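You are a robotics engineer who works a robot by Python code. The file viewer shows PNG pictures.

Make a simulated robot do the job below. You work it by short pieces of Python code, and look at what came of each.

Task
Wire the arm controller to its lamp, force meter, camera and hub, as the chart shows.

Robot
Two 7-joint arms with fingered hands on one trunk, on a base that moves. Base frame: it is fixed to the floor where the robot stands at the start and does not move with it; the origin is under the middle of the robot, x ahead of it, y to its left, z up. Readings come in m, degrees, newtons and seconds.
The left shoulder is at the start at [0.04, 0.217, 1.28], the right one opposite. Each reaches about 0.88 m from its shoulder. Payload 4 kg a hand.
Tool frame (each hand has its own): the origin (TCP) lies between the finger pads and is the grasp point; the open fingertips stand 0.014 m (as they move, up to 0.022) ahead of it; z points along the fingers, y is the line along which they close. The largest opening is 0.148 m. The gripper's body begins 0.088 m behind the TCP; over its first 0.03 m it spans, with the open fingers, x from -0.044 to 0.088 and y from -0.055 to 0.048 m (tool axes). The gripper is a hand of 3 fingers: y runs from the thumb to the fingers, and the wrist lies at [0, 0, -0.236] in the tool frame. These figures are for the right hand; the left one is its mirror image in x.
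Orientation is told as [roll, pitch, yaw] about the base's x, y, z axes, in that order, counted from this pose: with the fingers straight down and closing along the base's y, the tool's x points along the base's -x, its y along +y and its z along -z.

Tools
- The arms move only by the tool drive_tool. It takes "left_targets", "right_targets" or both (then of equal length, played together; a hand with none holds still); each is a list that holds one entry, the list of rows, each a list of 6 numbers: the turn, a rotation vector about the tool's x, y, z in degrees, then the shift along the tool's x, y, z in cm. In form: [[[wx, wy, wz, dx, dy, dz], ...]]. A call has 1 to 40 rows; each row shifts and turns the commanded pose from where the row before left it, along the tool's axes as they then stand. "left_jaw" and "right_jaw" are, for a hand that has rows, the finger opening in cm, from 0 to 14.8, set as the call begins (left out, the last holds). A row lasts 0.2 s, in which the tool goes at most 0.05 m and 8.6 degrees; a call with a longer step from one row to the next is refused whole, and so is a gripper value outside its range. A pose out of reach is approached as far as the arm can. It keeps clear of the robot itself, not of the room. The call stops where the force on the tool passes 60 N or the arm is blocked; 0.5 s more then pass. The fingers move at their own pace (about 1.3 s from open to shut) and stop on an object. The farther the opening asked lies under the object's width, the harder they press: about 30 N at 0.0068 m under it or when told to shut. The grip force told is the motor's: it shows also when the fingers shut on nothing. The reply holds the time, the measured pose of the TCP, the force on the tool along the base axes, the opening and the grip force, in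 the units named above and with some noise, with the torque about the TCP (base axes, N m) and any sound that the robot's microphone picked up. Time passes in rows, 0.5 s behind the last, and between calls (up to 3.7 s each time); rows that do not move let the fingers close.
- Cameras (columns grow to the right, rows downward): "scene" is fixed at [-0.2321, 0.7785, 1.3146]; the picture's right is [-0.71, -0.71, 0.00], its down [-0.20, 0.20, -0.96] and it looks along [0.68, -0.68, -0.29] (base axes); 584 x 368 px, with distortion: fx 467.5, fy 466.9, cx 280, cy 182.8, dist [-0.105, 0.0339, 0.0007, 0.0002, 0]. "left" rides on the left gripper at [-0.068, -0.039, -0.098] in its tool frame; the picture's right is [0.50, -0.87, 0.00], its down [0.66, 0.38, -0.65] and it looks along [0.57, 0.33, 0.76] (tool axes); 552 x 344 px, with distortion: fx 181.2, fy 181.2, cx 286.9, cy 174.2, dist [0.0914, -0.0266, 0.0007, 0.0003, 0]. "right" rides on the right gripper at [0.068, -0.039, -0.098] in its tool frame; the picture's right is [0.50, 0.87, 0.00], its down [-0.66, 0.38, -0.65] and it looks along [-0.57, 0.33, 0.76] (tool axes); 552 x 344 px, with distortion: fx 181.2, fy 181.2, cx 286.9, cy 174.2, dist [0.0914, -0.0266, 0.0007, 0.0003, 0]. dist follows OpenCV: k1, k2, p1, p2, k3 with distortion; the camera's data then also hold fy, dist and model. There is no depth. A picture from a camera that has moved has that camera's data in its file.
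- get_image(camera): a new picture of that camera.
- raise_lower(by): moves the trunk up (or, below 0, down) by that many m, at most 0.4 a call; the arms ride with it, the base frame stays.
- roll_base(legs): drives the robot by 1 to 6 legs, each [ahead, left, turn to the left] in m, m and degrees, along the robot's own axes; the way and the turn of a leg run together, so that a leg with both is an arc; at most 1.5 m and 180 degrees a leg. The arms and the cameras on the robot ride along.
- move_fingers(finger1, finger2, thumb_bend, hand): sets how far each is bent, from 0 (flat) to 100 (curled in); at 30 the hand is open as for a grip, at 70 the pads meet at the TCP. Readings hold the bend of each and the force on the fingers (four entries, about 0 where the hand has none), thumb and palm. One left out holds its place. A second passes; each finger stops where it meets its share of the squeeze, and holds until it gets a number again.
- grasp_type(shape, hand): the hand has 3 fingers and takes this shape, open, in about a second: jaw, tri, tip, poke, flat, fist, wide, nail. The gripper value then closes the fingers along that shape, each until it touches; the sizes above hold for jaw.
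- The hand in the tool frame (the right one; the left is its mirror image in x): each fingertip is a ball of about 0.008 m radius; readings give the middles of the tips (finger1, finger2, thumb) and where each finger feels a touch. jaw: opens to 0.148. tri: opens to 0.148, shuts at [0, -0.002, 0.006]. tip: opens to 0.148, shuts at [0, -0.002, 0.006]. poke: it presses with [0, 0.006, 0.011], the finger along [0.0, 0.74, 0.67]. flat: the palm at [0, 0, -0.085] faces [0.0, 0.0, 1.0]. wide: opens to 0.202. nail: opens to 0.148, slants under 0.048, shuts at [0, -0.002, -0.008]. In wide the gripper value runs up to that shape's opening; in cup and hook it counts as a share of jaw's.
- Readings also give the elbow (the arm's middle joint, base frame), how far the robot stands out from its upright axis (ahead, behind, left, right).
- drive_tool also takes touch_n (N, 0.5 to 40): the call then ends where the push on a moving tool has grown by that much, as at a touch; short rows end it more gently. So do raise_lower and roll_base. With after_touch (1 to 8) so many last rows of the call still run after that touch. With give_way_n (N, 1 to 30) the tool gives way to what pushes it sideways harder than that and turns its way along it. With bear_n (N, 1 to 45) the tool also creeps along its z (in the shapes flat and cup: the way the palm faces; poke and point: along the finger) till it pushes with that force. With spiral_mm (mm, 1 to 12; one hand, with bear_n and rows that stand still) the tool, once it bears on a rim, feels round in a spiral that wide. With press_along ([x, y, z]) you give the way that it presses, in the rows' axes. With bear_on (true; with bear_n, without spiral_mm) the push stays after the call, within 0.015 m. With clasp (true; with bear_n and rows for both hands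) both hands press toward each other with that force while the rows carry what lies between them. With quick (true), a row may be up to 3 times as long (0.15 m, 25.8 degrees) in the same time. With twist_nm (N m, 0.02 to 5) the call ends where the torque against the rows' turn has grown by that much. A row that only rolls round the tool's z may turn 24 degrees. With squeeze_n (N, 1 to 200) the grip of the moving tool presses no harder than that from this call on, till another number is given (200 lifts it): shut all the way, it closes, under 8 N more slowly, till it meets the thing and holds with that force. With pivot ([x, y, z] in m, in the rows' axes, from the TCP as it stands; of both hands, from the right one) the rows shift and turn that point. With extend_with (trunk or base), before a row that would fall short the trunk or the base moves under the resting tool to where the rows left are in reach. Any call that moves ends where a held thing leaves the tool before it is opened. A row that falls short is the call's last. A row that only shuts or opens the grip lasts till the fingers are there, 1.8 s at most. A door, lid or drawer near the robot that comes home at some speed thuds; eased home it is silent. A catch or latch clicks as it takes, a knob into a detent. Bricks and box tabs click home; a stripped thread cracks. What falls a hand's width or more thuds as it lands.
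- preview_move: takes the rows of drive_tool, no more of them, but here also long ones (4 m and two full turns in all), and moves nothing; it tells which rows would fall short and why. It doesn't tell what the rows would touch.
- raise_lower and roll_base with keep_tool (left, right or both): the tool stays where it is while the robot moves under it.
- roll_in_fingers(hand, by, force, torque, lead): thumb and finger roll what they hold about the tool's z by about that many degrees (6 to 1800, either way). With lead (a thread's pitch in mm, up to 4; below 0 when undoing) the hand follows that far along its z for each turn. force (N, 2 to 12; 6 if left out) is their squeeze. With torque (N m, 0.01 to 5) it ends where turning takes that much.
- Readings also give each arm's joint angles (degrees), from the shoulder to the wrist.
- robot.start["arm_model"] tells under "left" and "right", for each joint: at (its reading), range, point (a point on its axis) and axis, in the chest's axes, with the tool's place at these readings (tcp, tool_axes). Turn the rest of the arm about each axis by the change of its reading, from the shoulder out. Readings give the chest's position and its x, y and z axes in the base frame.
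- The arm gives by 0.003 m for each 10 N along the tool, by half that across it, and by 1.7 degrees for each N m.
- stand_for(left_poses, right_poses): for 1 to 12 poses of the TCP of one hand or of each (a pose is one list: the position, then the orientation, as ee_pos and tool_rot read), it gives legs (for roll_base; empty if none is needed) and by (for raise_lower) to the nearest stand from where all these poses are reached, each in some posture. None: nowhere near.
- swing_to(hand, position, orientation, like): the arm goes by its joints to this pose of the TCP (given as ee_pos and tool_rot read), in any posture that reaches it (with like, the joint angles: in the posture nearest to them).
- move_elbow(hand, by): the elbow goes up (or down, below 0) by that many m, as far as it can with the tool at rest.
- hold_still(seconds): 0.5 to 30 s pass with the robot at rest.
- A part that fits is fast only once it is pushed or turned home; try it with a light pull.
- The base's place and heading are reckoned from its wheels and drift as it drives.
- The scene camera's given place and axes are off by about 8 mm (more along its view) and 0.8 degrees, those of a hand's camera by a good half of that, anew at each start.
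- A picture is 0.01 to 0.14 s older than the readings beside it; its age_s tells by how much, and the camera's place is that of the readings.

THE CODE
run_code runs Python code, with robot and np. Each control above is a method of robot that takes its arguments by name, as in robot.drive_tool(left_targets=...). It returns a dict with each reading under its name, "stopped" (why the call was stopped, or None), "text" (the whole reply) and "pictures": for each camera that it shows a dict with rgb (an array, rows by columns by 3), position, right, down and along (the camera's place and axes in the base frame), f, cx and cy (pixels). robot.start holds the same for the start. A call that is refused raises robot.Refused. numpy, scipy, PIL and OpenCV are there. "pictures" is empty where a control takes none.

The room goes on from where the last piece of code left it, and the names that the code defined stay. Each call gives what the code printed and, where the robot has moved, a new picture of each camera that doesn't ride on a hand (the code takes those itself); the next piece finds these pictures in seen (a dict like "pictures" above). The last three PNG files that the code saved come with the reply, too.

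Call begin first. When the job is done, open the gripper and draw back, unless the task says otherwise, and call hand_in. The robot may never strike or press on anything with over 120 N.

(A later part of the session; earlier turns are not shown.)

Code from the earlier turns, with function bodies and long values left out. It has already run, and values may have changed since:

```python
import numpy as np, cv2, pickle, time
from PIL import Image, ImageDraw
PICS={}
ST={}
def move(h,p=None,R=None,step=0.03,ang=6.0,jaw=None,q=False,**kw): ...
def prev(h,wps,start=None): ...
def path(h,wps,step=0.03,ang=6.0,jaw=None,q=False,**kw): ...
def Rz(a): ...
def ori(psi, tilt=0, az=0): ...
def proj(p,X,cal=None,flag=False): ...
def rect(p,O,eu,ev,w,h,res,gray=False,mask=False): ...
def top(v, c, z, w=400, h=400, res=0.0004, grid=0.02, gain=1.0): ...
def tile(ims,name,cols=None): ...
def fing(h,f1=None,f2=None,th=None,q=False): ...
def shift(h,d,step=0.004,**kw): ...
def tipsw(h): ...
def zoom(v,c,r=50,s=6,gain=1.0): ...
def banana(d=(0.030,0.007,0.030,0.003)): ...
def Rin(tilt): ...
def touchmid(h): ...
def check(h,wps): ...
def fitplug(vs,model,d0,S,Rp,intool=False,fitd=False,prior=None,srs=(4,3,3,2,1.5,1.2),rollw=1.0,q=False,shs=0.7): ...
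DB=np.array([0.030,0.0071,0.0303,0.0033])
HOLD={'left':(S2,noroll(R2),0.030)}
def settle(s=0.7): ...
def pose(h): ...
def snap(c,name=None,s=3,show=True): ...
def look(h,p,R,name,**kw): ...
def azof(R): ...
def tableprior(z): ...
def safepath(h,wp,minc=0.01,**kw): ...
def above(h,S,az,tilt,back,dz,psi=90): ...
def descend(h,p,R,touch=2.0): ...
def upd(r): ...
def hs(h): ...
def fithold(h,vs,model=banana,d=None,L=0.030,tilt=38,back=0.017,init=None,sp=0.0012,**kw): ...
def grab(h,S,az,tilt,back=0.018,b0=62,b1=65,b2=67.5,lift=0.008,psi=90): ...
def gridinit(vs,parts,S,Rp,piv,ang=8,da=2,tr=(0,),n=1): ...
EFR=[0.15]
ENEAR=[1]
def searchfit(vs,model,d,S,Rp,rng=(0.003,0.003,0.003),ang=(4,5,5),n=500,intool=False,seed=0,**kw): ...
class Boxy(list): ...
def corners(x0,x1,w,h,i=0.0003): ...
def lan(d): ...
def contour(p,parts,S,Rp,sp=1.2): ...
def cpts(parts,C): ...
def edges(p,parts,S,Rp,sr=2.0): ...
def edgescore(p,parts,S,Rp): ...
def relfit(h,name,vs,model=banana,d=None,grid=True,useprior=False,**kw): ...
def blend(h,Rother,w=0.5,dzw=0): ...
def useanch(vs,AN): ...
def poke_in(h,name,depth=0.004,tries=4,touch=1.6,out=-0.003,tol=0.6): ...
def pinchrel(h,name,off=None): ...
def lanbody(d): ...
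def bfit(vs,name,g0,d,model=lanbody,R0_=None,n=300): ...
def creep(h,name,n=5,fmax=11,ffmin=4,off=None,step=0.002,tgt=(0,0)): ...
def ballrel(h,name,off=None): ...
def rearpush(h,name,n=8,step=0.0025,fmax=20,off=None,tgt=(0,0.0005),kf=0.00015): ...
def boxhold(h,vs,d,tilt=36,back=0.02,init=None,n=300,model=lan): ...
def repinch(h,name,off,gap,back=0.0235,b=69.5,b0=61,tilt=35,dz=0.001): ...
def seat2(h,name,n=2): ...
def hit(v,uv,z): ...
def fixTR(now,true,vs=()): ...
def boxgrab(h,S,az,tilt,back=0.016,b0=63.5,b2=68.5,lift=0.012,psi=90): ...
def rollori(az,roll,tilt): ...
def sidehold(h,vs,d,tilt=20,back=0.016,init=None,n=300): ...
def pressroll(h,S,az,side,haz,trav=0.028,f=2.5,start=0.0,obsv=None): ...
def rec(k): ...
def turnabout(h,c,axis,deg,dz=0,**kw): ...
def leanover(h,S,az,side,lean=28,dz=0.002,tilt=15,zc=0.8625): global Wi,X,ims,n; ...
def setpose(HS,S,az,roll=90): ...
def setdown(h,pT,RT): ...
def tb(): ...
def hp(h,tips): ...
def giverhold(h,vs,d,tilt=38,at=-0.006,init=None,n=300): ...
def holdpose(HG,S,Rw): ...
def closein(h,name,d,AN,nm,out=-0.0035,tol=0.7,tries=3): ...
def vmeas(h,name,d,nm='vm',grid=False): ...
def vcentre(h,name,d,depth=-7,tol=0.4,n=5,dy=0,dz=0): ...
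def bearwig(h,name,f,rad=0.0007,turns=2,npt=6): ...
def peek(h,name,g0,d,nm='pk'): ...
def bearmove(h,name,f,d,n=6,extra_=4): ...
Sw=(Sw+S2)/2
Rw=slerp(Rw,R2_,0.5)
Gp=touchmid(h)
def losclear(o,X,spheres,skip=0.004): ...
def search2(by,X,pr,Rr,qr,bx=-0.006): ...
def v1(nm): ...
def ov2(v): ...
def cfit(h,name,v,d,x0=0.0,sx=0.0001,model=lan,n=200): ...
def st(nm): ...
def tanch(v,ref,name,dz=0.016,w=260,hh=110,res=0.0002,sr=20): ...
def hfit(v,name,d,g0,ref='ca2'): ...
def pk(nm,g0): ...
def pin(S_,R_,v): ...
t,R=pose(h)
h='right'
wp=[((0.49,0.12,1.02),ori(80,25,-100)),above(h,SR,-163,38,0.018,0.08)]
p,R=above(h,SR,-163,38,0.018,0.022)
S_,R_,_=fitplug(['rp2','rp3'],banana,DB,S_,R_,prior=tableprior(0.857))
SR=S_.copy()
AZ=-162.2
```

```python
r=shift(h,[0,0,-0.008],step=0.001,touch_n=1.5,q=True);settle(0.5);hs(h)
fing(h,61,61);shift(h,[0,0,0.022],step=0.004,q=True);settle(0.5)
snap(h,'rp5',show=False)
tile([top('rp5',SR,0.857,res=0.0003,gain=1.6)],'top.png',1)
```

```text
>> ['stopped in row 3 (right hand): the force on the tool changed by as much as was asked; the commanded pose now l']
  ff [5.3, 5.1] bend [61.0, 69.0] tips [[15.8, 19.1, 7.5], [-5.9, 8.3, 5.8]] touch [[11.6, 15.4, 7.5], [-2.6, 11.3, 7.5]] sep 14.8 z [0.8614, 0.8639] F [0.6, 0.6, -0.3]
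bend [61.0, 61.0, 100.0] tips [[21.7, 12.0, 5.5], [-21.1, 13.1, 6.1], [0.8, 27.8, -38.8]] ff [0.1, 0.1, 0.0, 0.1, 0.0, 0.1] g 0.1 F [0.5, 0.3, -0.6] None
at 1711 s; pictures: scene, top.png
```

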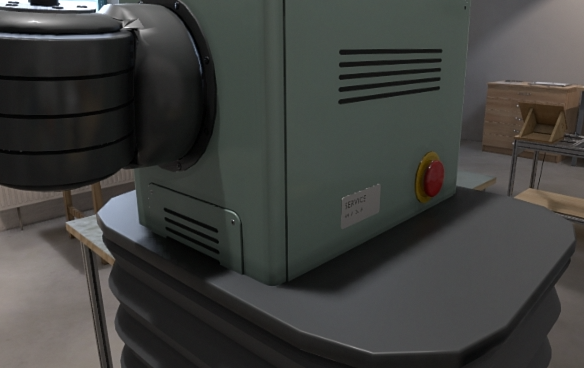

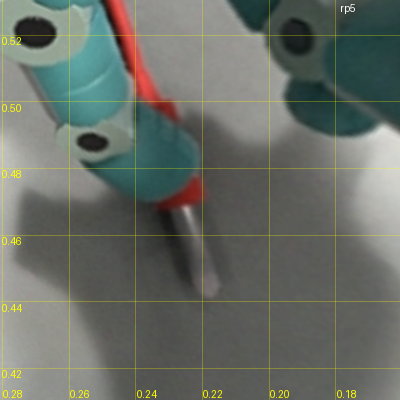

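```python
SR2=SR+[0,0.005,0.002]
p,R=above(h,SR2,AZ,38,0.018+0.03,0.035);look(h,p,R,'rp6',step=0.012)
p,R=above(h,SR2,AZ,38,0.018+0.008,0.016);look(h,p,R,'rp7',step=0.008)
S_,R_=gridinit(['rp6','rp7'],banana(DB),SR2,Rz(-164),SR2,ang=4,tr=(-0.003,0,0.003))
S_,R_,_=fitplug(['rp6','rp7'],banana,DB,S_,R_,prior=tableprior(0.859));print(azof(R_))
tile([top('rp6',SR,0.859,res=0.0003,gain=1.6),top('rp7',SR,0.859,res=0.0003,gain=1.6)],'top.png',2)
```

```text
right t 1711.9 pos [0.5166 0.2263 0.9021] rpy [-38.0, -0.1, -73.1] F [-0.7, 0.5, -0.5] T [0.0, -0.04, 0.02] open 0.0364 g 0.0 | stopped: None
right t 1713.6 pos [0.4942 0.2214 0.8865] rpy [-37.9, -0.2, -73.1] F [0.0, -0.4, -1.0] T [-0.02, -0.02, 0.04] open 0.0363 g 0.1 | stopped: None
init [((15.407), (0.0), (4.0), (0.0)), ((15.153), (-2.0), (2.0), (0.0)), ((15.1), (-2.0), (0.0), (0.0))]
S [470.4 228.1 858.3] dir [-0.9443 -0.3291 -0.0072] d [30.   7.1 30.3  3.3] n [97, 100] med px 0.28 sd [0.52 0.6  0.46 1.   0.79 0.48] shift [[1.1, -0.6], [-0.3, 0.1]]
-160.78428094188254
at 1714 s; pictures: scene, fit.png, top.png
```

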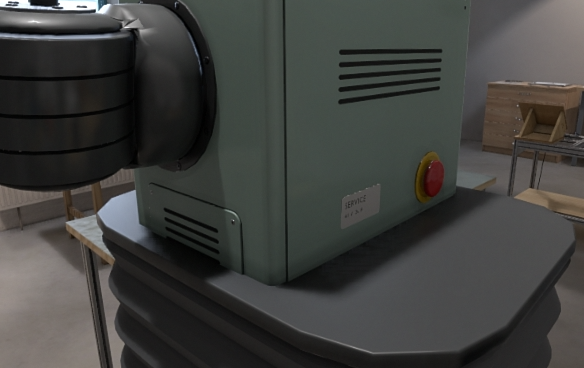

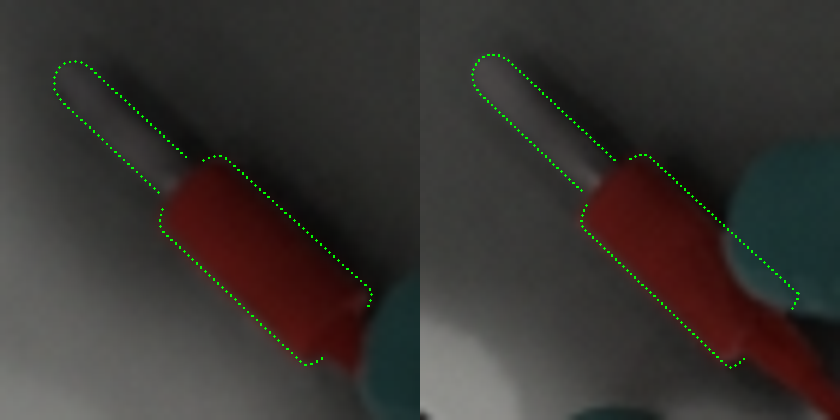

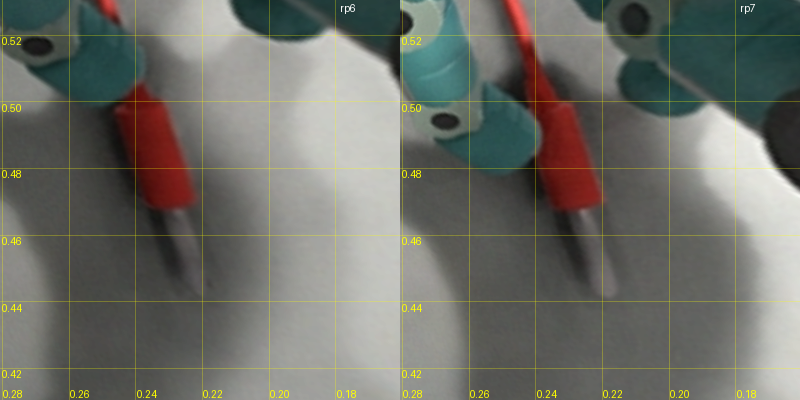

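```python
SR=np.array([0.470,0.2288,0.859]);AZ=-163
p,R=above(h,SR,AZ,38,0.018,0.0)
fing(h,62,62,q=True)
descend(h,p,R,touch=2.0);hs(h)
snap(h,'rp8',show=False)
print('tips world',tipsw(h)[:2].round(4),'rel plug',((tipsw(h)[:2]-SR)@Rz(AZ)*1000).round(1))
fing(h,64,64,q=True);hs(h)
snap(h,'rp9',show=False)
tile([zoom(v,proj(PICS[v],SR),r=40,s=7,gain=1.8) for v in('rp8','rp9')],'z.png',2)
```

```text
>> ['stopped in row 9 (right hand): the force on the tool changed by as much as was asked; the commanded pose now l']
down err [-0.1 -0.3  1.7] tips z [0.8598 0.8595] F [-0.45, -0.27, 1.34] ff [1.0, 0.9, 0.0]
  ff [1.0, 0.9] bend [62.0, 62.0] tips [[19.5, 11.1, 6.2], [-20.4, 12.5, 5.6]] touch [[16.1, 15.1, 15.1], [-15.8, 14.7, 15.4]] sep 31.9 z [0.8504, 0.8504] F [-0.6, 0.1, 1.0]
tips world [[0.4833 0.2529 0.8598]
 [0.4966 0.2153 0.8595]] rel plug [[-19.8 -19.2   0.8]
 [-21.4  20.7   0.5]]
  ff [0.0, 0.0] bend [64.0, 64.0] tips [[16.6, 10.2, 6.6], [-17.1, 9.6, 6.5]] touch None sep None z [None, None] F [-0.3, 0.0, -0.1]
at 1720 s; pictures: scene, z.png
```

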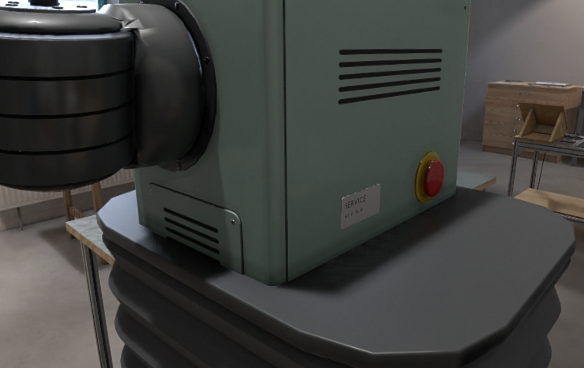

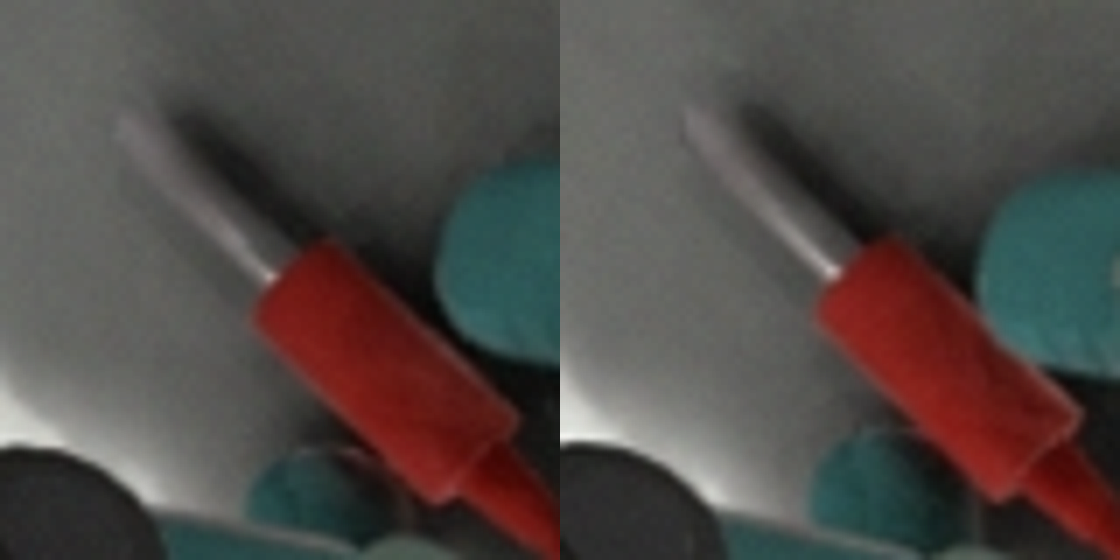

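```python
def redfit(v,S0,az,z=0.857):
    # silhouette of the red body by colour, in the plane through its axis
    res=0.0002;Q=Rz(az);im=rect(PICS[v],[S0[0],S0[1],z],Q[:,0],Q[:,1],400,200,res).astype(float)
    r=im[...,0]-0.5*(im[...,1]+im[...,2]);out=[]
    for u in (-0.005,-0.008,-0.011,-0.014,-0.024):
        c=r[:,int(199.5+u/res)-3:int(199.5+u/res)+4].mean(1);m=c>0.4*np.percentile(c,85);i=np.where(m)[0]
        out.append((round((i[0]-99.5)*res*1000,1),round((i[-1]-99.5)*res*1000,1)))
    print(out);return np.clip(im*1.8,0,255).astype(np.uint8)
ims=[redfit(v,SR,AZ) for v in('rp8','rp9','rp7','rp6')];tile(ims,'z.png',2)
print(((tipsw(h)[:2]-SR)@Rz(AZ)*1000).round(1))
```

```text
[(np.float64(-7.3), np.float64(9.1)), (np.float64(-7.5), np.float64(9.1)), (np.float64(-7.5), np.float64(9.1)), (np.float64(-7.5), np.float64(9.1)), (np.float64(-8.1), np.float64(9.7))]
[(np.float64(-7.7), np.float64(8.7)), (np.float64(-7.7), np.float64(8.7)), (np.float64(-7.9), np.float64(8.7)), (np.float64(-7.7), np.float64(8.7)), (np.float64(-7.9), np.float64(8.9))]
[(np.float64(-5.5), np.float64(10.3)), (np.float64(-5.7), np.float64(10.1)), (np.float64(-5.9), np.float64(10.1)), (np.float64(-5.7), np.float64(10.1)), (np.float64(-1.5), np.float64(10.1))]
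[(np.float64(-6.9), np.float64(8.5)), (np.float64(-6.9), np.float64(8.5)), (np.float64(-7.1), np.float64(8.3)), (np.float64(-7.1), np.float64(8.1)), (np.float64(-7.5), np.float64(7.9))]
[[-18.  -16.9  -0. ]
 [-17.7  16.8   0.5]]
at 1720 s; pictures: z.png
```

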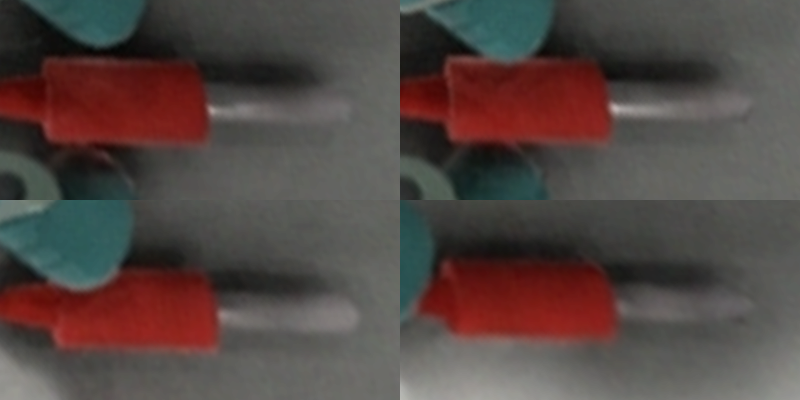

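```python
fing(h,64.8,64.8,q=True);hs(h)
shift(h,[0,0,-0.005],step=0.0008,touch_n=2.5,q=True);settle(0.5);hs(h)
fing(h,66.3,66.3,q=True);hs(h)
fing(h,67.5,67.5,q=True);hs(h)
```

```text
ff [0.0, 0.0] bend [64.0, 64.0] tips [[16.6, 10.2, 6.6], [-17.1, 9.6, 6.5]] touch None sep None z [None, None] F [0.3, -0.2, 0.1]
  >> ['stopped in row 6 (right hand): the force on the tool changed by as much as was asked; the commanded pose now l']
  ff [1.6, 2.1] bend [64.0, 64.0] tips [[17.8, 10.1, 6.0], [-16.4, 10.1, 6.3]] touch [[13.2, 13.5, 15.4], [-13.6, 12.8, 14.7]] sep 26.8 z [0.8497, 0.8507] F [-0.7, -0.9, 3.1]
  ff [3.9, 1.6] bend [64.0, 67.0] tips [[15.9, 11.6, 4.9], [-10.7, 12.6, 2.3]] touch [[9.7, 15.1, 9.1], [-5.0, 12.4, 3.5]] sep 16.0 z [0.8534, 0.8595] F [-0.4, -0.2, 1.5]
  ff [4.8, 5.8] bend [65.0, 65.0] tips [[13.0, 13.0, 3.4], [-11.7, 14.7, 3.7]] touch [[7.9, 15.5, 7.0], [-6.4, 16.6, 6.9]] sep 14.3 z [0.8563, 0.8558] F [-3.3, -1.0, 5.6]
at 1726 s; pictures: scene
```

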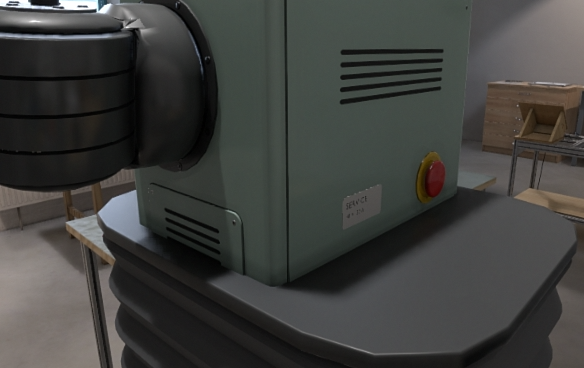

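```python
shift(h,[0,0,0.004],step=0.001,q=True);settle(0.5);hs(h)
shift(h,[0,0,0.006],step=0.002,q=True);settle(0.5);hs(h)
snap(h,'rp10',show=False)
Gp=touchmid(h);t,R=pose(h);Sw,Rw=gridinit(['rp10'],banana(DB),R@(Gp+Rin(38)[:,0]*0.02)+t,R@Rin(38),R@Gp+t,ang=12,da=3,tr=(-0.003,0,0.003))
fithold(h,['rp10'],init=(R.T@(Sw-t),R.T@Rw))
```

```text
ff [3.5, 4.0] bend [64.0, 64.0] tips [[13.6, 16.9, 4.9], [-11.7, 17.5, 4.3]] touch [[8.3, 18.1, 6.5], [-5.6, 18.5, 6.0]] sep 13.9 z [0.8578, 0.858] F [0.0, 0.6, 2.3]
  >> ['stopped in row 3 (right hand): the held thing left the tool; the commanded pose is now the measured one']
  ff [0.0, 0.0] bend [70.0, 67.0] tips [[12.8, -8.3, 6.0], [-12.1, 5.6, 5.9]] touch None sep None z [None, None] F [0.0, -0.6, -0.2]
Traceback (most recent call last):
  File "code271", line 4, in <module>
    Gp=touchmid(h);t,R=pose(h);Sw,Rw=gridinit(['rp10'],banana(DB),R@(Gp+Rin(38)[:,0]*0.02)+t,R@Rin(38),R@Gp+t,ang=12,da=3,tr=(-0.003,0,0.003))
  File "code36", line 5, in touchmid
    t=ST[h+'_touch'];return (np.array(t[0])+np.array(t[1]))/2
      ~~^^^^^^^^^^^^
KeyError: 'right_touch'
at 1730 s; pictures: scene
```

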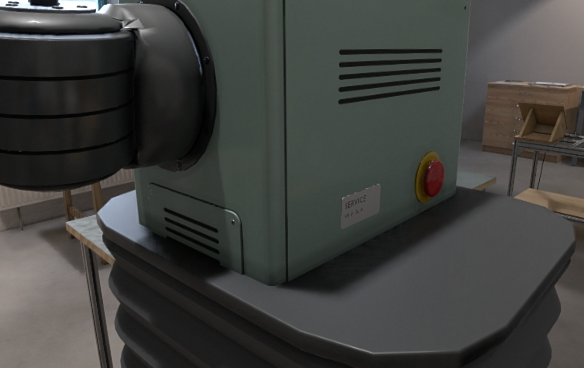

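```python
shift(h,[0,0,0.02],step=0.004,q=True);fing(h,61,61);settle(0.5)
snap(h,'rp11')
tile([top('rp10',SR,0.857,res=0.0004,gain=1.6),top('rp11',SR,0.857,res=0.0004,gain=1.6)],'top.png',2)
```

```text
bend [61.0, 61.0, 100.0] tips [[21.2, 12.1, 5.8], [-21.9, 12.1, 6.2], [-0.1, 28.1, -37.6]] ff [0.0, 0.0, 0.0, 0.0, 0.1, 0.0] g 0.0 F [-0.5, 0.1, -0.1] None
at 1733 s; pictures: scene, rp11.png, top.png
```

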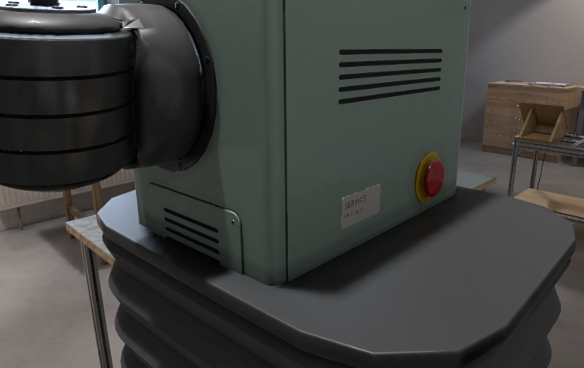

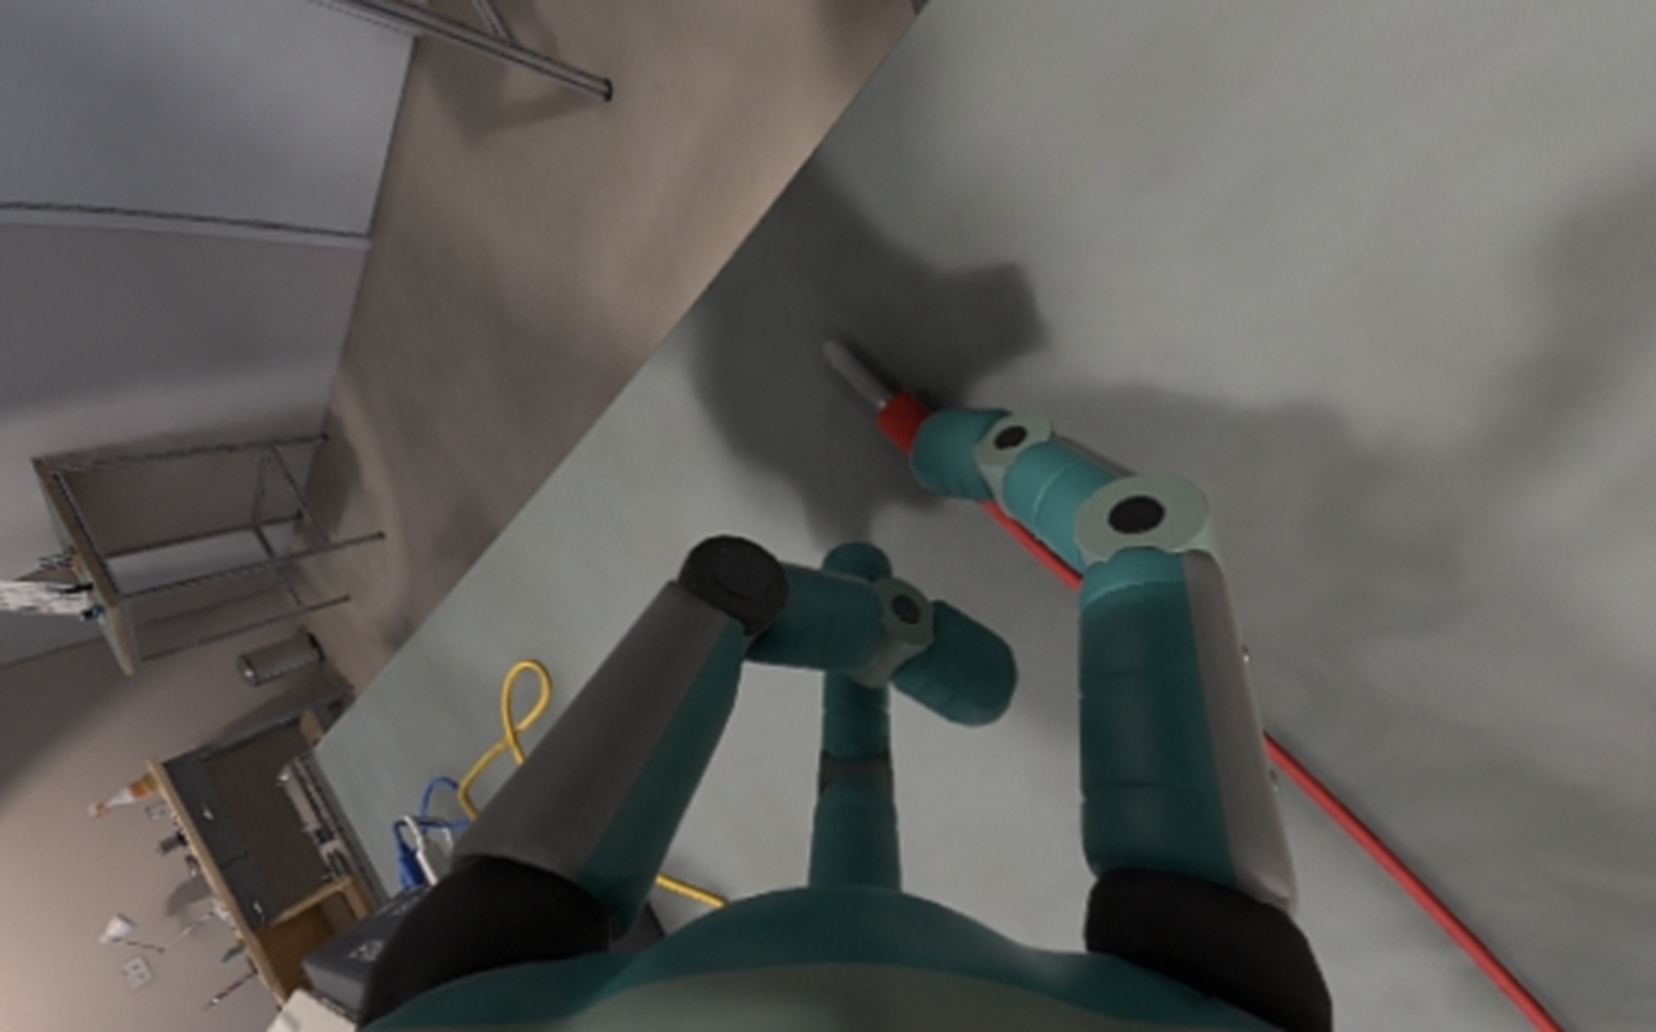

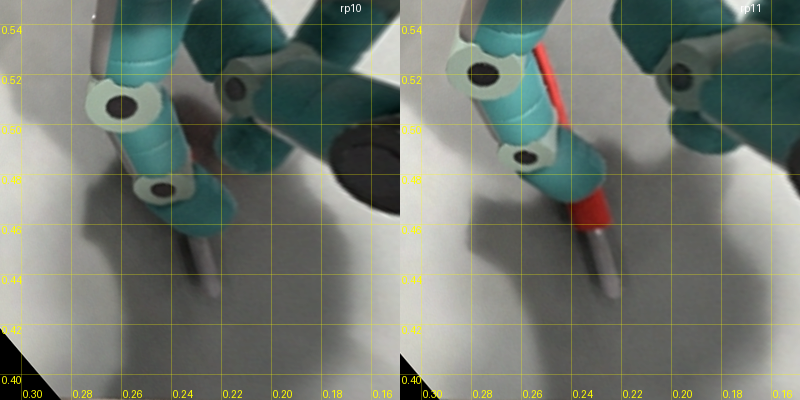

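```python
def redpose(v,S0,az,z=0.857):
    res=0.0002
    for it in range(3):
        Q=Rz(az);im=rect(PICS[v],[S0[0],S0[1],z],Q[:,0],Q[:,1],400,200,res).astype(float)
        r=im[...,0]-0.5*(im[...,1]+im[...,2]);th=0.4*np.percentile(r[80:120,70:180],70);us=np.arange(-0.026,-0.003,0.002);U=[];Y=[]
        for u in us:
            c=r[:,int(199.5+u/res)-3:int(199.5+u/res)+4].mean(1);i=np.where(c>th)[0]
            if len(i) and 0.0155<(i[-1]-i[0])*res<0.0175: U.append(u);Y.append(((i[0]+i[-1])/2-99.5)*res)
        k,b=np.polyfit(U,Y,1) if len(U)>5 else (0,np.mean(Y))
        c=r[95:105].mean(0);xf=(np.where(c>th)[0][-1]-199.5)*res-0.0015
        S0=np.array([S0[0],S0[1],z])+Q@[xf,b,0];az=az+np.degrees(k)
    print(v,S0.round(4),round(az,1),len(U));return S0,az,np.clip(im*1.8,0,255).astype(np.uint8)
SR=np.array([0.458,0.2325,0.857])
p,R=above(h,SR,AZ,38,0.018+0.02,0.02);look(h,p,R,'rp12',step=0.008)
S_,az_,im=redpose('rp12',SR,AZ);Image.fromarray(im).resize((800,400)).save('z.png')
```

```text
right t 1734.4 pos [0.4932 0.2282 0.8906] rpy [-38.0, -0.1, -73.9] F [0.9, 0.2, 0.2] T [0.01, 0.0, -0.03] open 0.0367 g 0.1 | stopped: None
rp12 [0.4587 0.2316 0.857 ] -162.8 11
at 1735 s; pictures: scene, z.png
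```

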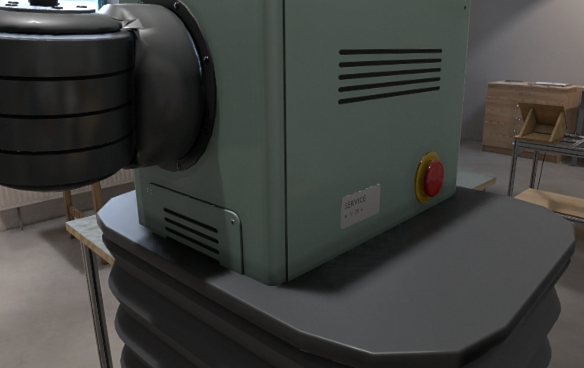

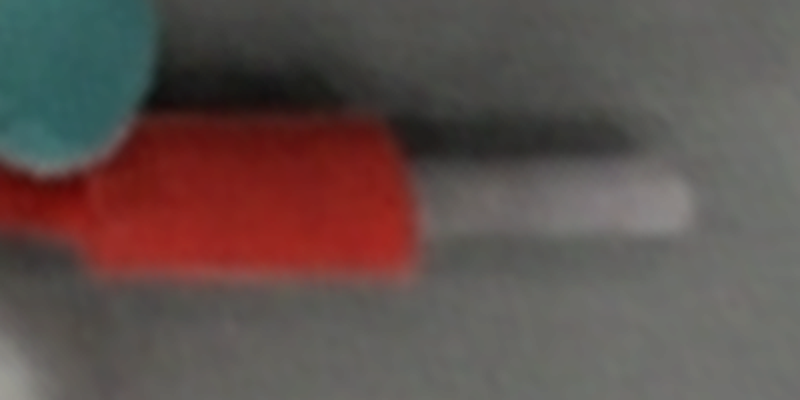

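```python
SR=S_;AZ=az_
p,R=above(h,SR,AZ,38,0.018,0.0)
fing(h,63,63,q=True)
descend(h,p,R,touch=1.8);hs(h)
snap(h,'rp13',show=False);S_,az_,im=redpose('rp13',SR,AZ);Image.fromarray(im).resize((800,400)).save('z.png')
print('tips rel plug',((tipsw(h)[:2]-S_)@Rz(az_)*1000).round(1),pose(h)[0],ST[h+'_mean force'])
```

```text
>> ['stopped in row 9 (right hand): the force on the tool changed by as much as was asked; the commanded pose now l']
down err [-0.   1.5 -0.1] tips z [0.859  0.8586] F [-0.45, -0.45, 2.42] ff [0.2, 0.6, 0.0]
  ff [0.2, 0.6] bend [63.0, 63.0] tips [[19.4, 12.7, 3.7], [-18.3, 12.2, 4.6]] touch [None, [-14.5, 16.2, 13.8]] sep None z [None, 0.8489] F [-1.2, -0.3, 0.7]
rp13 [0.4592 0.2305 0.857 ] -163.5 12
tips rel plug [[-22.7 -22.4   2. ]
 [-22.3  15.3   1.6]] [0.4731 0.2376 0.8698] [-0.45, -0.45, 2.42]
at 1740 s; pictures: scene, z.png
```

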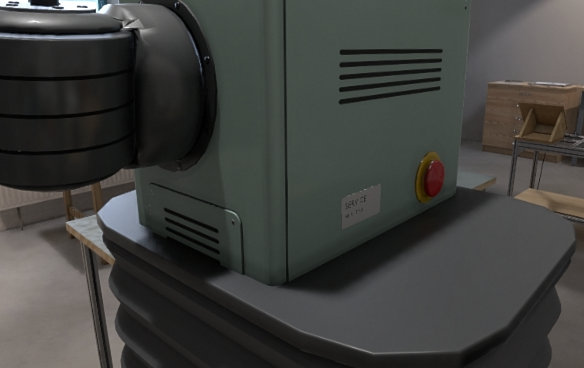

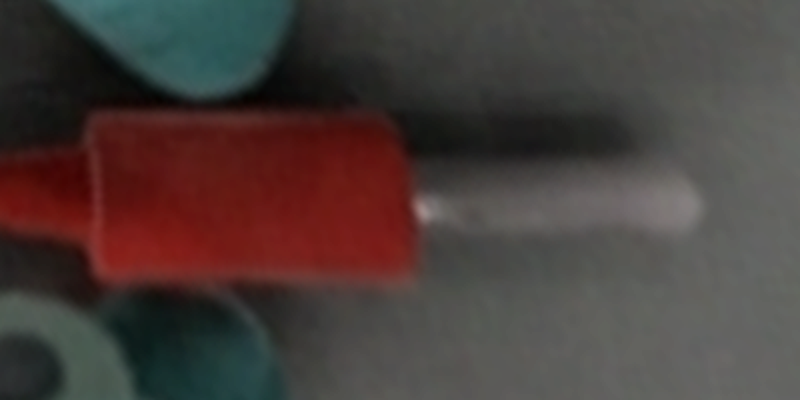

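```python
def centre(n=4,tz=0.8595,tx=-0.019):
    global S_,az_
    for i in range(n):
        snap(h,'rp14',show=False);S_,az_,im=redpose('rp14',S_,az_);T=(tipsw(h)[:2]-S_)@Rz(az_);m=T.mean(0);print('  tips',(T*1000).round(1).tolist(),ST[h+'_finger forces'][:2])
        d=np.array([tx-m[0],-m[1],tz-0.857-m[2]])
        if abs(d[1])<0.0007 and abs(d[0])<0.002 and abs(d[2])<0.0006: break
        shift(h,Rz(az_)@d*0.9,step=0.001,q=True);settle(0.5)
    Image.fromarray(im).resize((800,400)).save('z.png')
shift(h,[0,0,0.003],step=0.001,q=True);settle(0.5)
centre(n=5,tz=0.8605);hs(h)
```

```text
rp14 [0.4605 0.2312 0.857 ] -163.6 9
  tips [[-17.5, -20.6, 4.5], [-18.1, 15.8, 4.3]] [0.0, 0.0]
rp14 [0.4576 0.2304 0.857 ] -163.6 5
  tips [[-21.7, -18.6, 5.6], [-22.3, 17.8, 5.4]] [0.0, 0.0]
rp14 [0.4604 0.2308 0.857 ] -163.1 6
  tips [[-15.8, -18.2, 4.0], [-16.0, 18.2, 3.8]] [0.1, 0.1]
rp14 [0.459  0.2305 0.857 ] -164.2 7
  tips [[-21.1, -18.9, 1.5], [-22.1, 17.5, 1.3]] [0.1, 0.0]
rp14 [0.4599 0.2305 0.857 ] -164.2 4
  tips [[-17.9, -17.6, 4.5], [-18.9, 18.8, 4.3]] [0.0, 0.0]
  ff [0.1, 0.0] bend [63.0, 63.0] tips [[18.4, 10.1, 6.3], [-18.0, 10.2, 6.5]] touch None sep None z [None, None] F [-0.7, 0.3, 0.0]
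at 1750 s; pictures: scene, z.png
```

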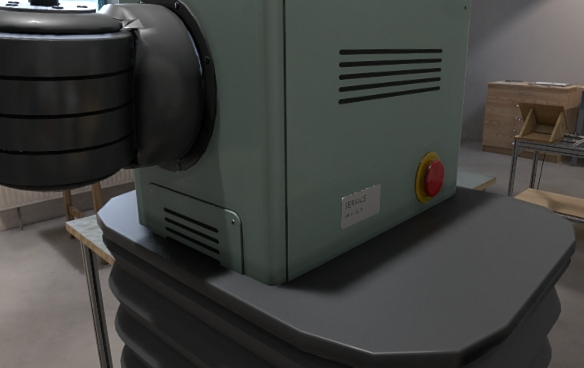

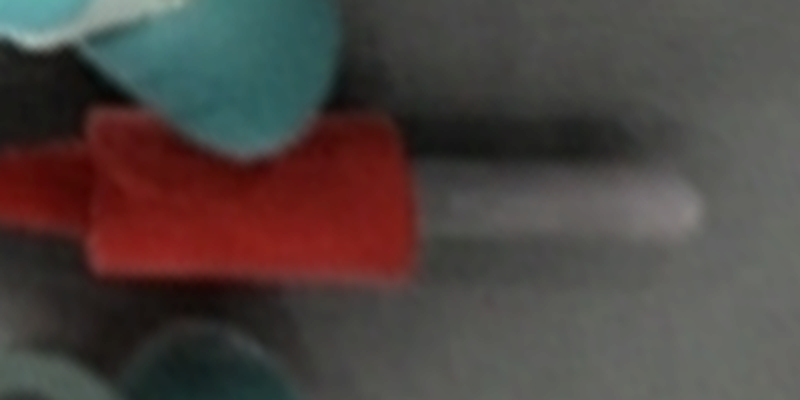

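```python
snap(h,'rp14',show=False);S_,az_,im=redpose('rp14',S_,az_);T=(tipsw(h)[:2]-S_)@Rz(az_);print((T*1000).round(1).tolist())
m=T.mean(0)
shift(h,Rz(az_)@np.array([0,-m[1]*0.8,-0.007]),step=0.001,touch_n=2,q=True);settle(0.5);hs(h);print(ST[h+'_mean force'])
fing(h,64.6,64.6,q=True);hs(h)
snap(h,'rp14',show=False);S_,az_,im=redpose('rp14',S_,az_);T=(tipsw(h)[:2]-S_)@Rz(az_);print((T*1000).round(1).tolist());Image.fromarray(im).resize((800,400)).save('z.png')
```

```text
rp14 [0.4591 0.231  0.857 ] -164.2 5
[[-17.9, -16.8, 3.6], [-18.8, 19.6, 3.4]]
  >> ['stopped in row 5 (right hand): the force on the tool changed by as much as was asked; the commanded pose now l']
  ff [2.3, 3.2] bend [63.0, 63.0] tips [[18.1, 10.7, 6.0], [-17.9, 9.8, 6.0]] touch [[14.2, 14.0, 15.2], [-14.3, 14.2, 15.7]] sep 28.5 z [0.8509, 0.8505] F [-2.2, -0.2, 6.1]
[-0.77, -0.31, 5.38]
  ff [0.1, 0.0] bend [65.0, 64.0] tips [[15.6, 8.8, 6.0], [-16.5, 8.7, 6.4]] touch None sep None z [None, None] F [-0.4, 0.2, -1.2]
rp14 [0.4599 0.2326 0.857 ] -164.2 4
[[-16.5, -14.4, 2.7], [-17.1, 17.7, 2.5]]
at 1753 s; pictures: scene, z.png
```

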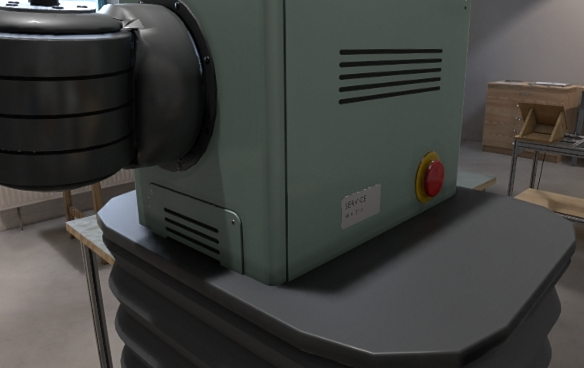

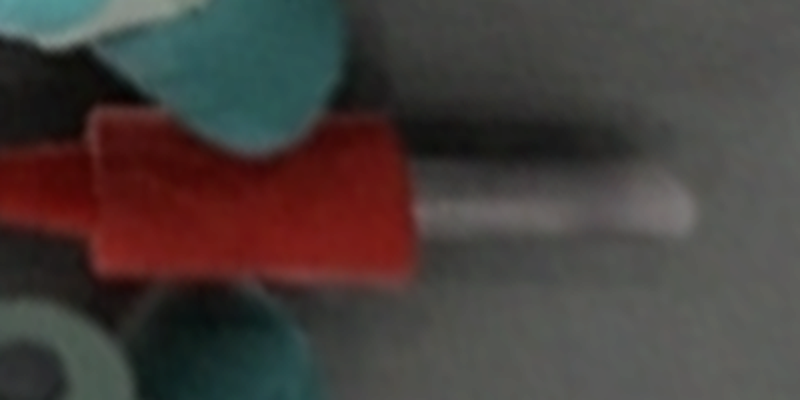

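```python
fing(h,67.5,67.5,q=True);hs(h);settle(0.5);hs(h);print(ST[h+'_mean force'])
```

```text
ff [5.3, 5.1] bend [67.0, 67.0] tips [[12.1, 6.0, 5.6], [-12.8, 6.0, 5.8]] touch [[6.2, 7.1, 7.0], [-7.4, 6.3, 6.5]] sep 13.6 z [0.86, 0.8609] F [-0.2, -0.2, 0.0]
  ff [5.3, 5.1] bend [67.0, 67.0] tips [[12.1, 6.0, 5.6], [-12.8, 6.0, 5.8]] touch [[5.9, 7.3, 6.9], [-7.5, 7.4, 6.6]] sep 13.4 z [0.8599, 0.8602] F [-0.3, 0.4, -0.1]
[-0.29, 0.2, 0.18]
at 1755 s; pictures: scene
```

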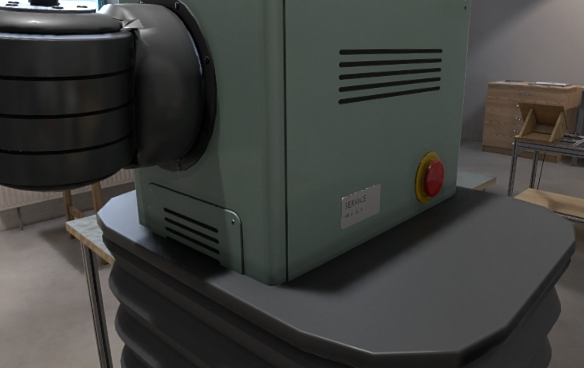

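```python
def cang(h,n=6):
    A=[];Sp=[]
    for i in range(n):
        upd(robot.hold_still(seconds=0.5));t=ST.get(h+'_touch')
        if not t or not t[0] or not t[1]: print('no touch');return
        T=np.array(ST[h+'_fingertips'][:2]);d=(np.array(t[:2])-T)@pose(h)[1].T;A.append(np.degrees(np.arcsin(-d[:,2]/np.linalg.norm(d,axis=1))));Sp.append(np.linalg.norm(np.array(t[0])-t[1]))
    print('angle above equator',np.mean(A,0).round(0),'sep',round(np.mean(Sp)*1000,1),'tips',(T*1000).round(1).tolist(),'z',tipsw(h)[:2,2],'ff',ST[h+'_finger forces'][:2],'F',ST[h+'_mean force'])
cang(h)
shift(h,[0,0,-0.004],step=0.0008,touch_n=2.5,q=True);cang(h)
```

```text
angle above equator [16. 16.] sep 13.0 tips [[12.1, 6.0, 5.6], [-12.8, 6.0, 5.8]] z [0.8617 0.8617] ff [5.4, 5.1] F [-0.09, 0.14, -0.19]
  >> ['stopped in row 5 (right hand): the force on the tool changed by as much as was asked; the commanded pose now l']
angle above equator [6. 0.] sep 13.1 tips [[12.6, 6.4, 5.8], [-13.5, 6.4, 6.2]] z [0.8594 0.8592] ff [4.1, 4.1] F [-0.58, -0.02, 0.66]
at 1762 s; pictures: scene
```

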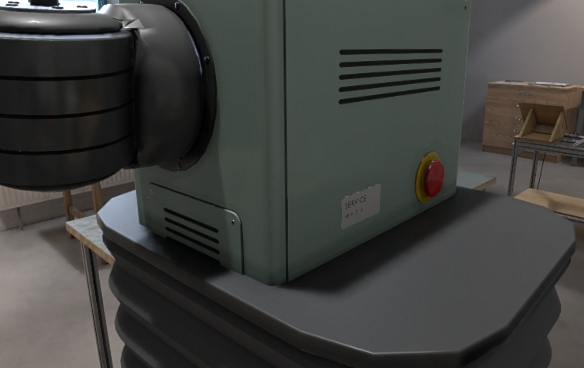

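```python
shift(h,[0,0,0.008],step=0.0015,q=True);cang(h)
snap(h,'rp15',show=False)
Gp=touchmid(h);t,R=pose(h);Sw,Rw=gridinit(['rp15'],banana(DB),R@(Gp+Rin(38)[:,0]*0.016)+t,R@Rin(38),R@Gp+t,ang=9,da=3,tr=(-0.003,0,0.003))
fithold(h,['rp15'],init=(R.T@(Sw-t),R.T@Rw));cang(h)
```

```text
angle above equator [ 5. 10.] sep 12.8 tips [[12.6, 6.4, 5.8], [-13.5, 6.4, 6.2]] z [0.8679 0.8677] ff [3.9, 3.9] F [-0.27, 0.15, 0.13]
init [((9.513), (0.0), (3.0), (0.0)), ((9.309), (-3.0), (0.0), (0.0)), ((9.184), (3.0), (9.0), (0.0))]
S [ 0.7 -5.9 17.6] dir [ 0.0405 -0.7992  0.5998] d [30.   7.1 30.3  3.3] n [80] med px 0.16 sd [0.46 0.25 0.64 1.   1.08 0.85] shift [[0.0, -0.0]]
tip(tool) mm [  1.9 -29.9  35.6] roll -0.0 pitch-up 1.1 yaw -2.3
pinch [-16.5   0.5   0.9]
angle above equator [ 5. 10.] sep 13.3 tips [[12.6, 6.4, 5.8], [-13.5, 6.4, 6.2]] z [0.8679 0.8677] ff [3.9, 3.9] F [-0.16, 0.34, -0.05]
at 1770 s; pictures: scene, fit.png
```

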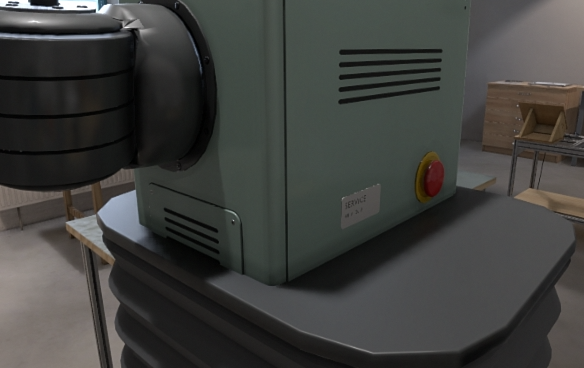

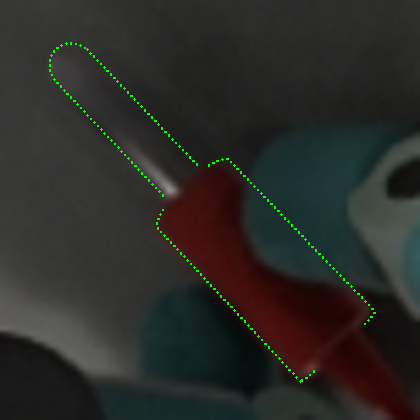

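```python
fing(h,68.7,68.7,q=True);hs(h);cang(h);cang(h)
snap(h,'rp16',show=False);fithold(h,['rp16'],init=HOLD[h])
```

```text
ff [6.7, 7.1] bend [65.0, 68.0] tips [[13.1, 6.7, 8.6], [-9.5, 6.2, 6.1]] touch [[7.1, 7.3, 9.9], [-5.0, 6.9, 7.6]] sep 12.3 z [0.8643, 0.8664] F [-0.2, 0.0, 0.0]
angle above equator [14. 23.] sep 12.9 tips [[13.1, 6.7, 8.6], [-9.5, 6.2, 6.1]] z [0.8656 0.868 ] ff [6.6, 6.9] F [-0.19, -0.03, -0.49]
angle above equator [15. 25.] sep 13.1 tips [[13.1, 6.7, 8.6], [-9.5, 6.2, 6.1]] z [0.8655 0.8679] ff [6.7, 6.9] F [0.02, -0.21, -0.18]
S [-2.4 -2.8 23.3] dir [-0.2494 -0.5798  0.7756] d [30.   7.1 30.3  3.3] n [72] med px 0.23 sd [0.54 0.34 0.83 1.   1.01 0.66] shift [[0.0, -0.0]]
tip(tool) mm [ -9.9 -20.2  46.5] roll 2.1 pitch-up -14.7 yaw 14.9
pinch [-17.8   0.7   0.4]
at 1777 s; pictures: scene, fit.png
```

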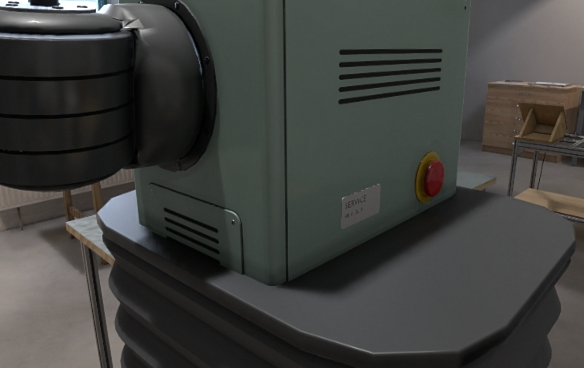

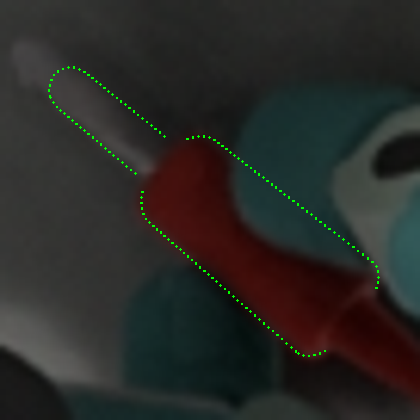

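```python
shift(h,[0,0,-0.013],step=0.0008,touch_n=3,q=True);cang(h);hs(h)
```

```text
>> ['stopped in row 13 (right hand): the force on the tool changed by as much as was asked; the commanded pose now ']
no touch
  ff [2.8, 0.0] bend [74.0, 66.0] tips [[2.4, 4.6, -0.8], [-18.0, 3.2, 3.8]] touch [[17.3, 14.9, -1.3], None] sep None z [0.8629, None] F [0.2, -0.6, 0.6]
at 1783 s; pictures: scene
```

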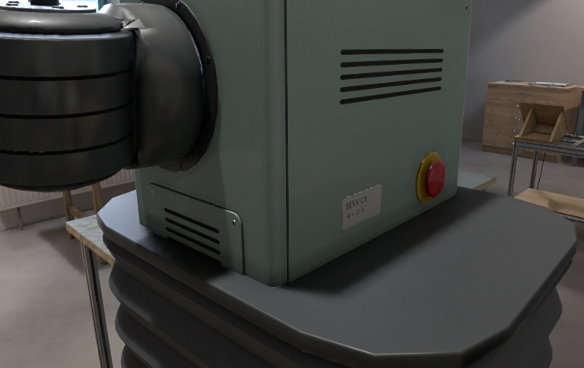

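```python
snap(h,'rp17',show=False)
shift(h,[0,0,0.022],step=0.003,q=True);fing(h,61,61);settle(0.5)
snap(h,'rp18',show=False)
tile([top('rp17',SR,0.857,res=0.0004,gain=1.6),top('rp18',SR,0.857,res=0.0004,gain=1.6)],'top.png',2)
```

```text
bend [61.0, 61.0, 100.0] tips [[20.9, 12.6, 5.6], [-22.0, 12.5, 6.5], [-0.2, 27.5, -39.4]] ff [0.1, 0.0, 0.0, 0.0, 0.1, 0.1] g 0.0 F [0.4, -0.3, 0.7] None
at 1787 s; pictures: scene, top.png
```

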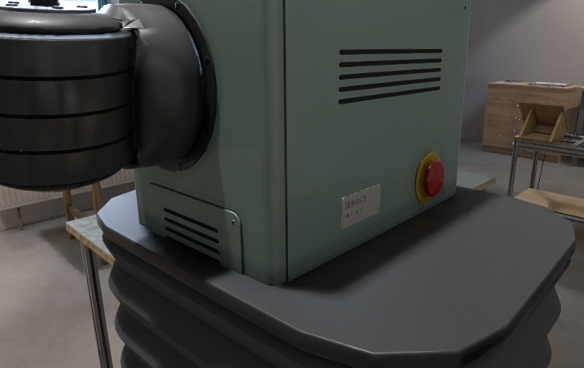

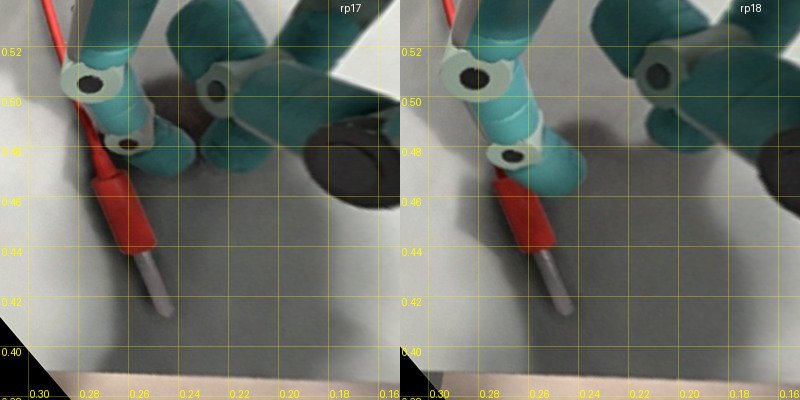

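```python
SR=np.array([0.439,0.2555,0.857]);AZ=-158
p,R=above(h,SR,AZ,38,0.018+0.015,0.02);check(h,[(p,R)]);prev(h,[(p,R),above(h,SR,AZ,38,0.018,0.0)])
look(h,p,R,'rp12',step=0.008)
S_,az_,im=redpose('rp12',SR,AZ);SR,AZ=S_,az_
p,R=above(h,SR,AZ,38,0.018,0.006);fing(h,63,63,q=True)
move(h,p+[0,0,0.008],R,step=0.005,ang=3,q=True);move(h,p,R,step=0.002,q=True,touch_n=2);settle(0.5)
snap(h,'rp14',show=False);S_,az_,im=redpose('rp14',S_,az_);T=(tipsw(h)[:2]-S_)@Rz(az_);print((T*1000).round(1).tolist());Image.fromarray(im).resize((800,400)).save('z.png');print(ST['right_joint angles'])
```

```text
hand ('table', 0.019) arm ('lamp2', 0.142) other arm 0.302 ik err 0.0002 q [  78.   19. -111.   65.  147. -121.   65.]
every row is in reach
right fingertips at the last pose, as now bent (base frame): [[0.453, 0.268, 0.859], [0.468, 0.228, 0.859], [0.498, 0.263, 0.883]]
right t 1788.7 pos [0.4691 0.2524 0.8905] rpy [-38.0, 0.5, -68.9] F [0.3, -0.4, -0.5] T [0.0, 0.04, -0.03] open 0.0366 g 0.1 | stopped: None
rp12 [0.4384 0.2559 0.857 ] -158.0 2
rp14 [0.4413 0.2547 0.857 ] -156.2 6
[[-15.3, -19.6, 7.2], [-13.9, 16.5, 7.0]]
[77.2, 22.0, -110.7, 70.8, 143.9, -117.5, 66.3]
at 1793 s; pictures: scene, z.png
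```

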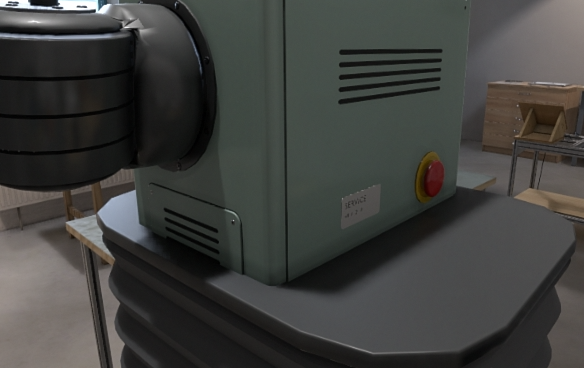

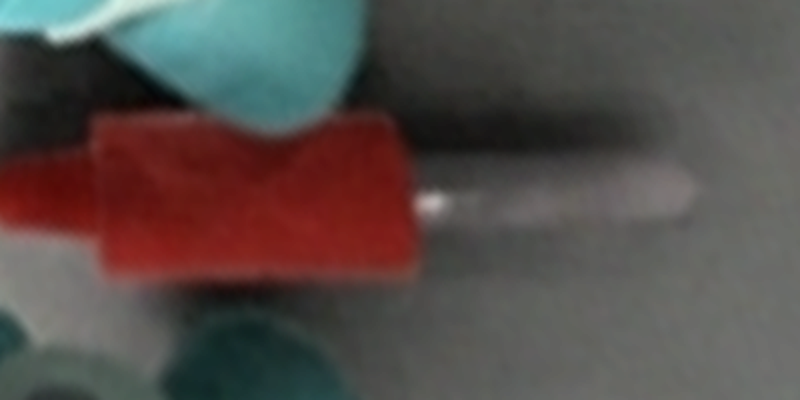

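```python
az_=-157.5;m=T.mean(0)
t,R=pose(h);p1=t+Rz(az_)@np.array([-0.003,-m[1],-0.002])
r=path(h,[(p1,R),(p1+[0,0,-0.009],R)],step=0.001,touch_n=2,q=True);settle(0.5);hs(h);print(ST[h+'_mean force'])
fing(h,64.6,64.6,q=True);hs(h)
snap(h,'rp14',show=False);S_,az_,im=redpose('rp14',S_,az_);T=(tipsw(h)[:2]-S_)@Rz(az_);print((T*1000).round(1).tolist());Image.fromarray(im).resize((800,400)).save('z.png')
```

```text
>> ['stopped in row 11 (right hand): the force on the tool changed by as much as was asked; the commanded pose now ']
  ff [0.5, 0.8] bend [63.0, 63.0] tips [[18.9, 8.3, 7.1], [-18.2, 10.4, 5.8]] touch [[15.4, 11.5, 17.1], [-14.6, 15.2, 15.0]] sep 30.3 z [0.8498, 0.8493] F [0.5, 0.0, 2.2]
[0.1, -0.15, 2.39]
  ff [0.1, 0.1] bend [64.0, 65.0] tips [[17.1, 10.3, 6.5], [-16.6, 9.8, 6.4]] touch None sep None z [None, None] F [0.1, 0.2, -0.8]
rp14 [0.4407 0.255  0.857 ] -157.5 4
[[-18.2, -16.9, 2.2], [-17.6, 16.8, 2.7]]
at 1798 s; pictures: scene, z.png
```

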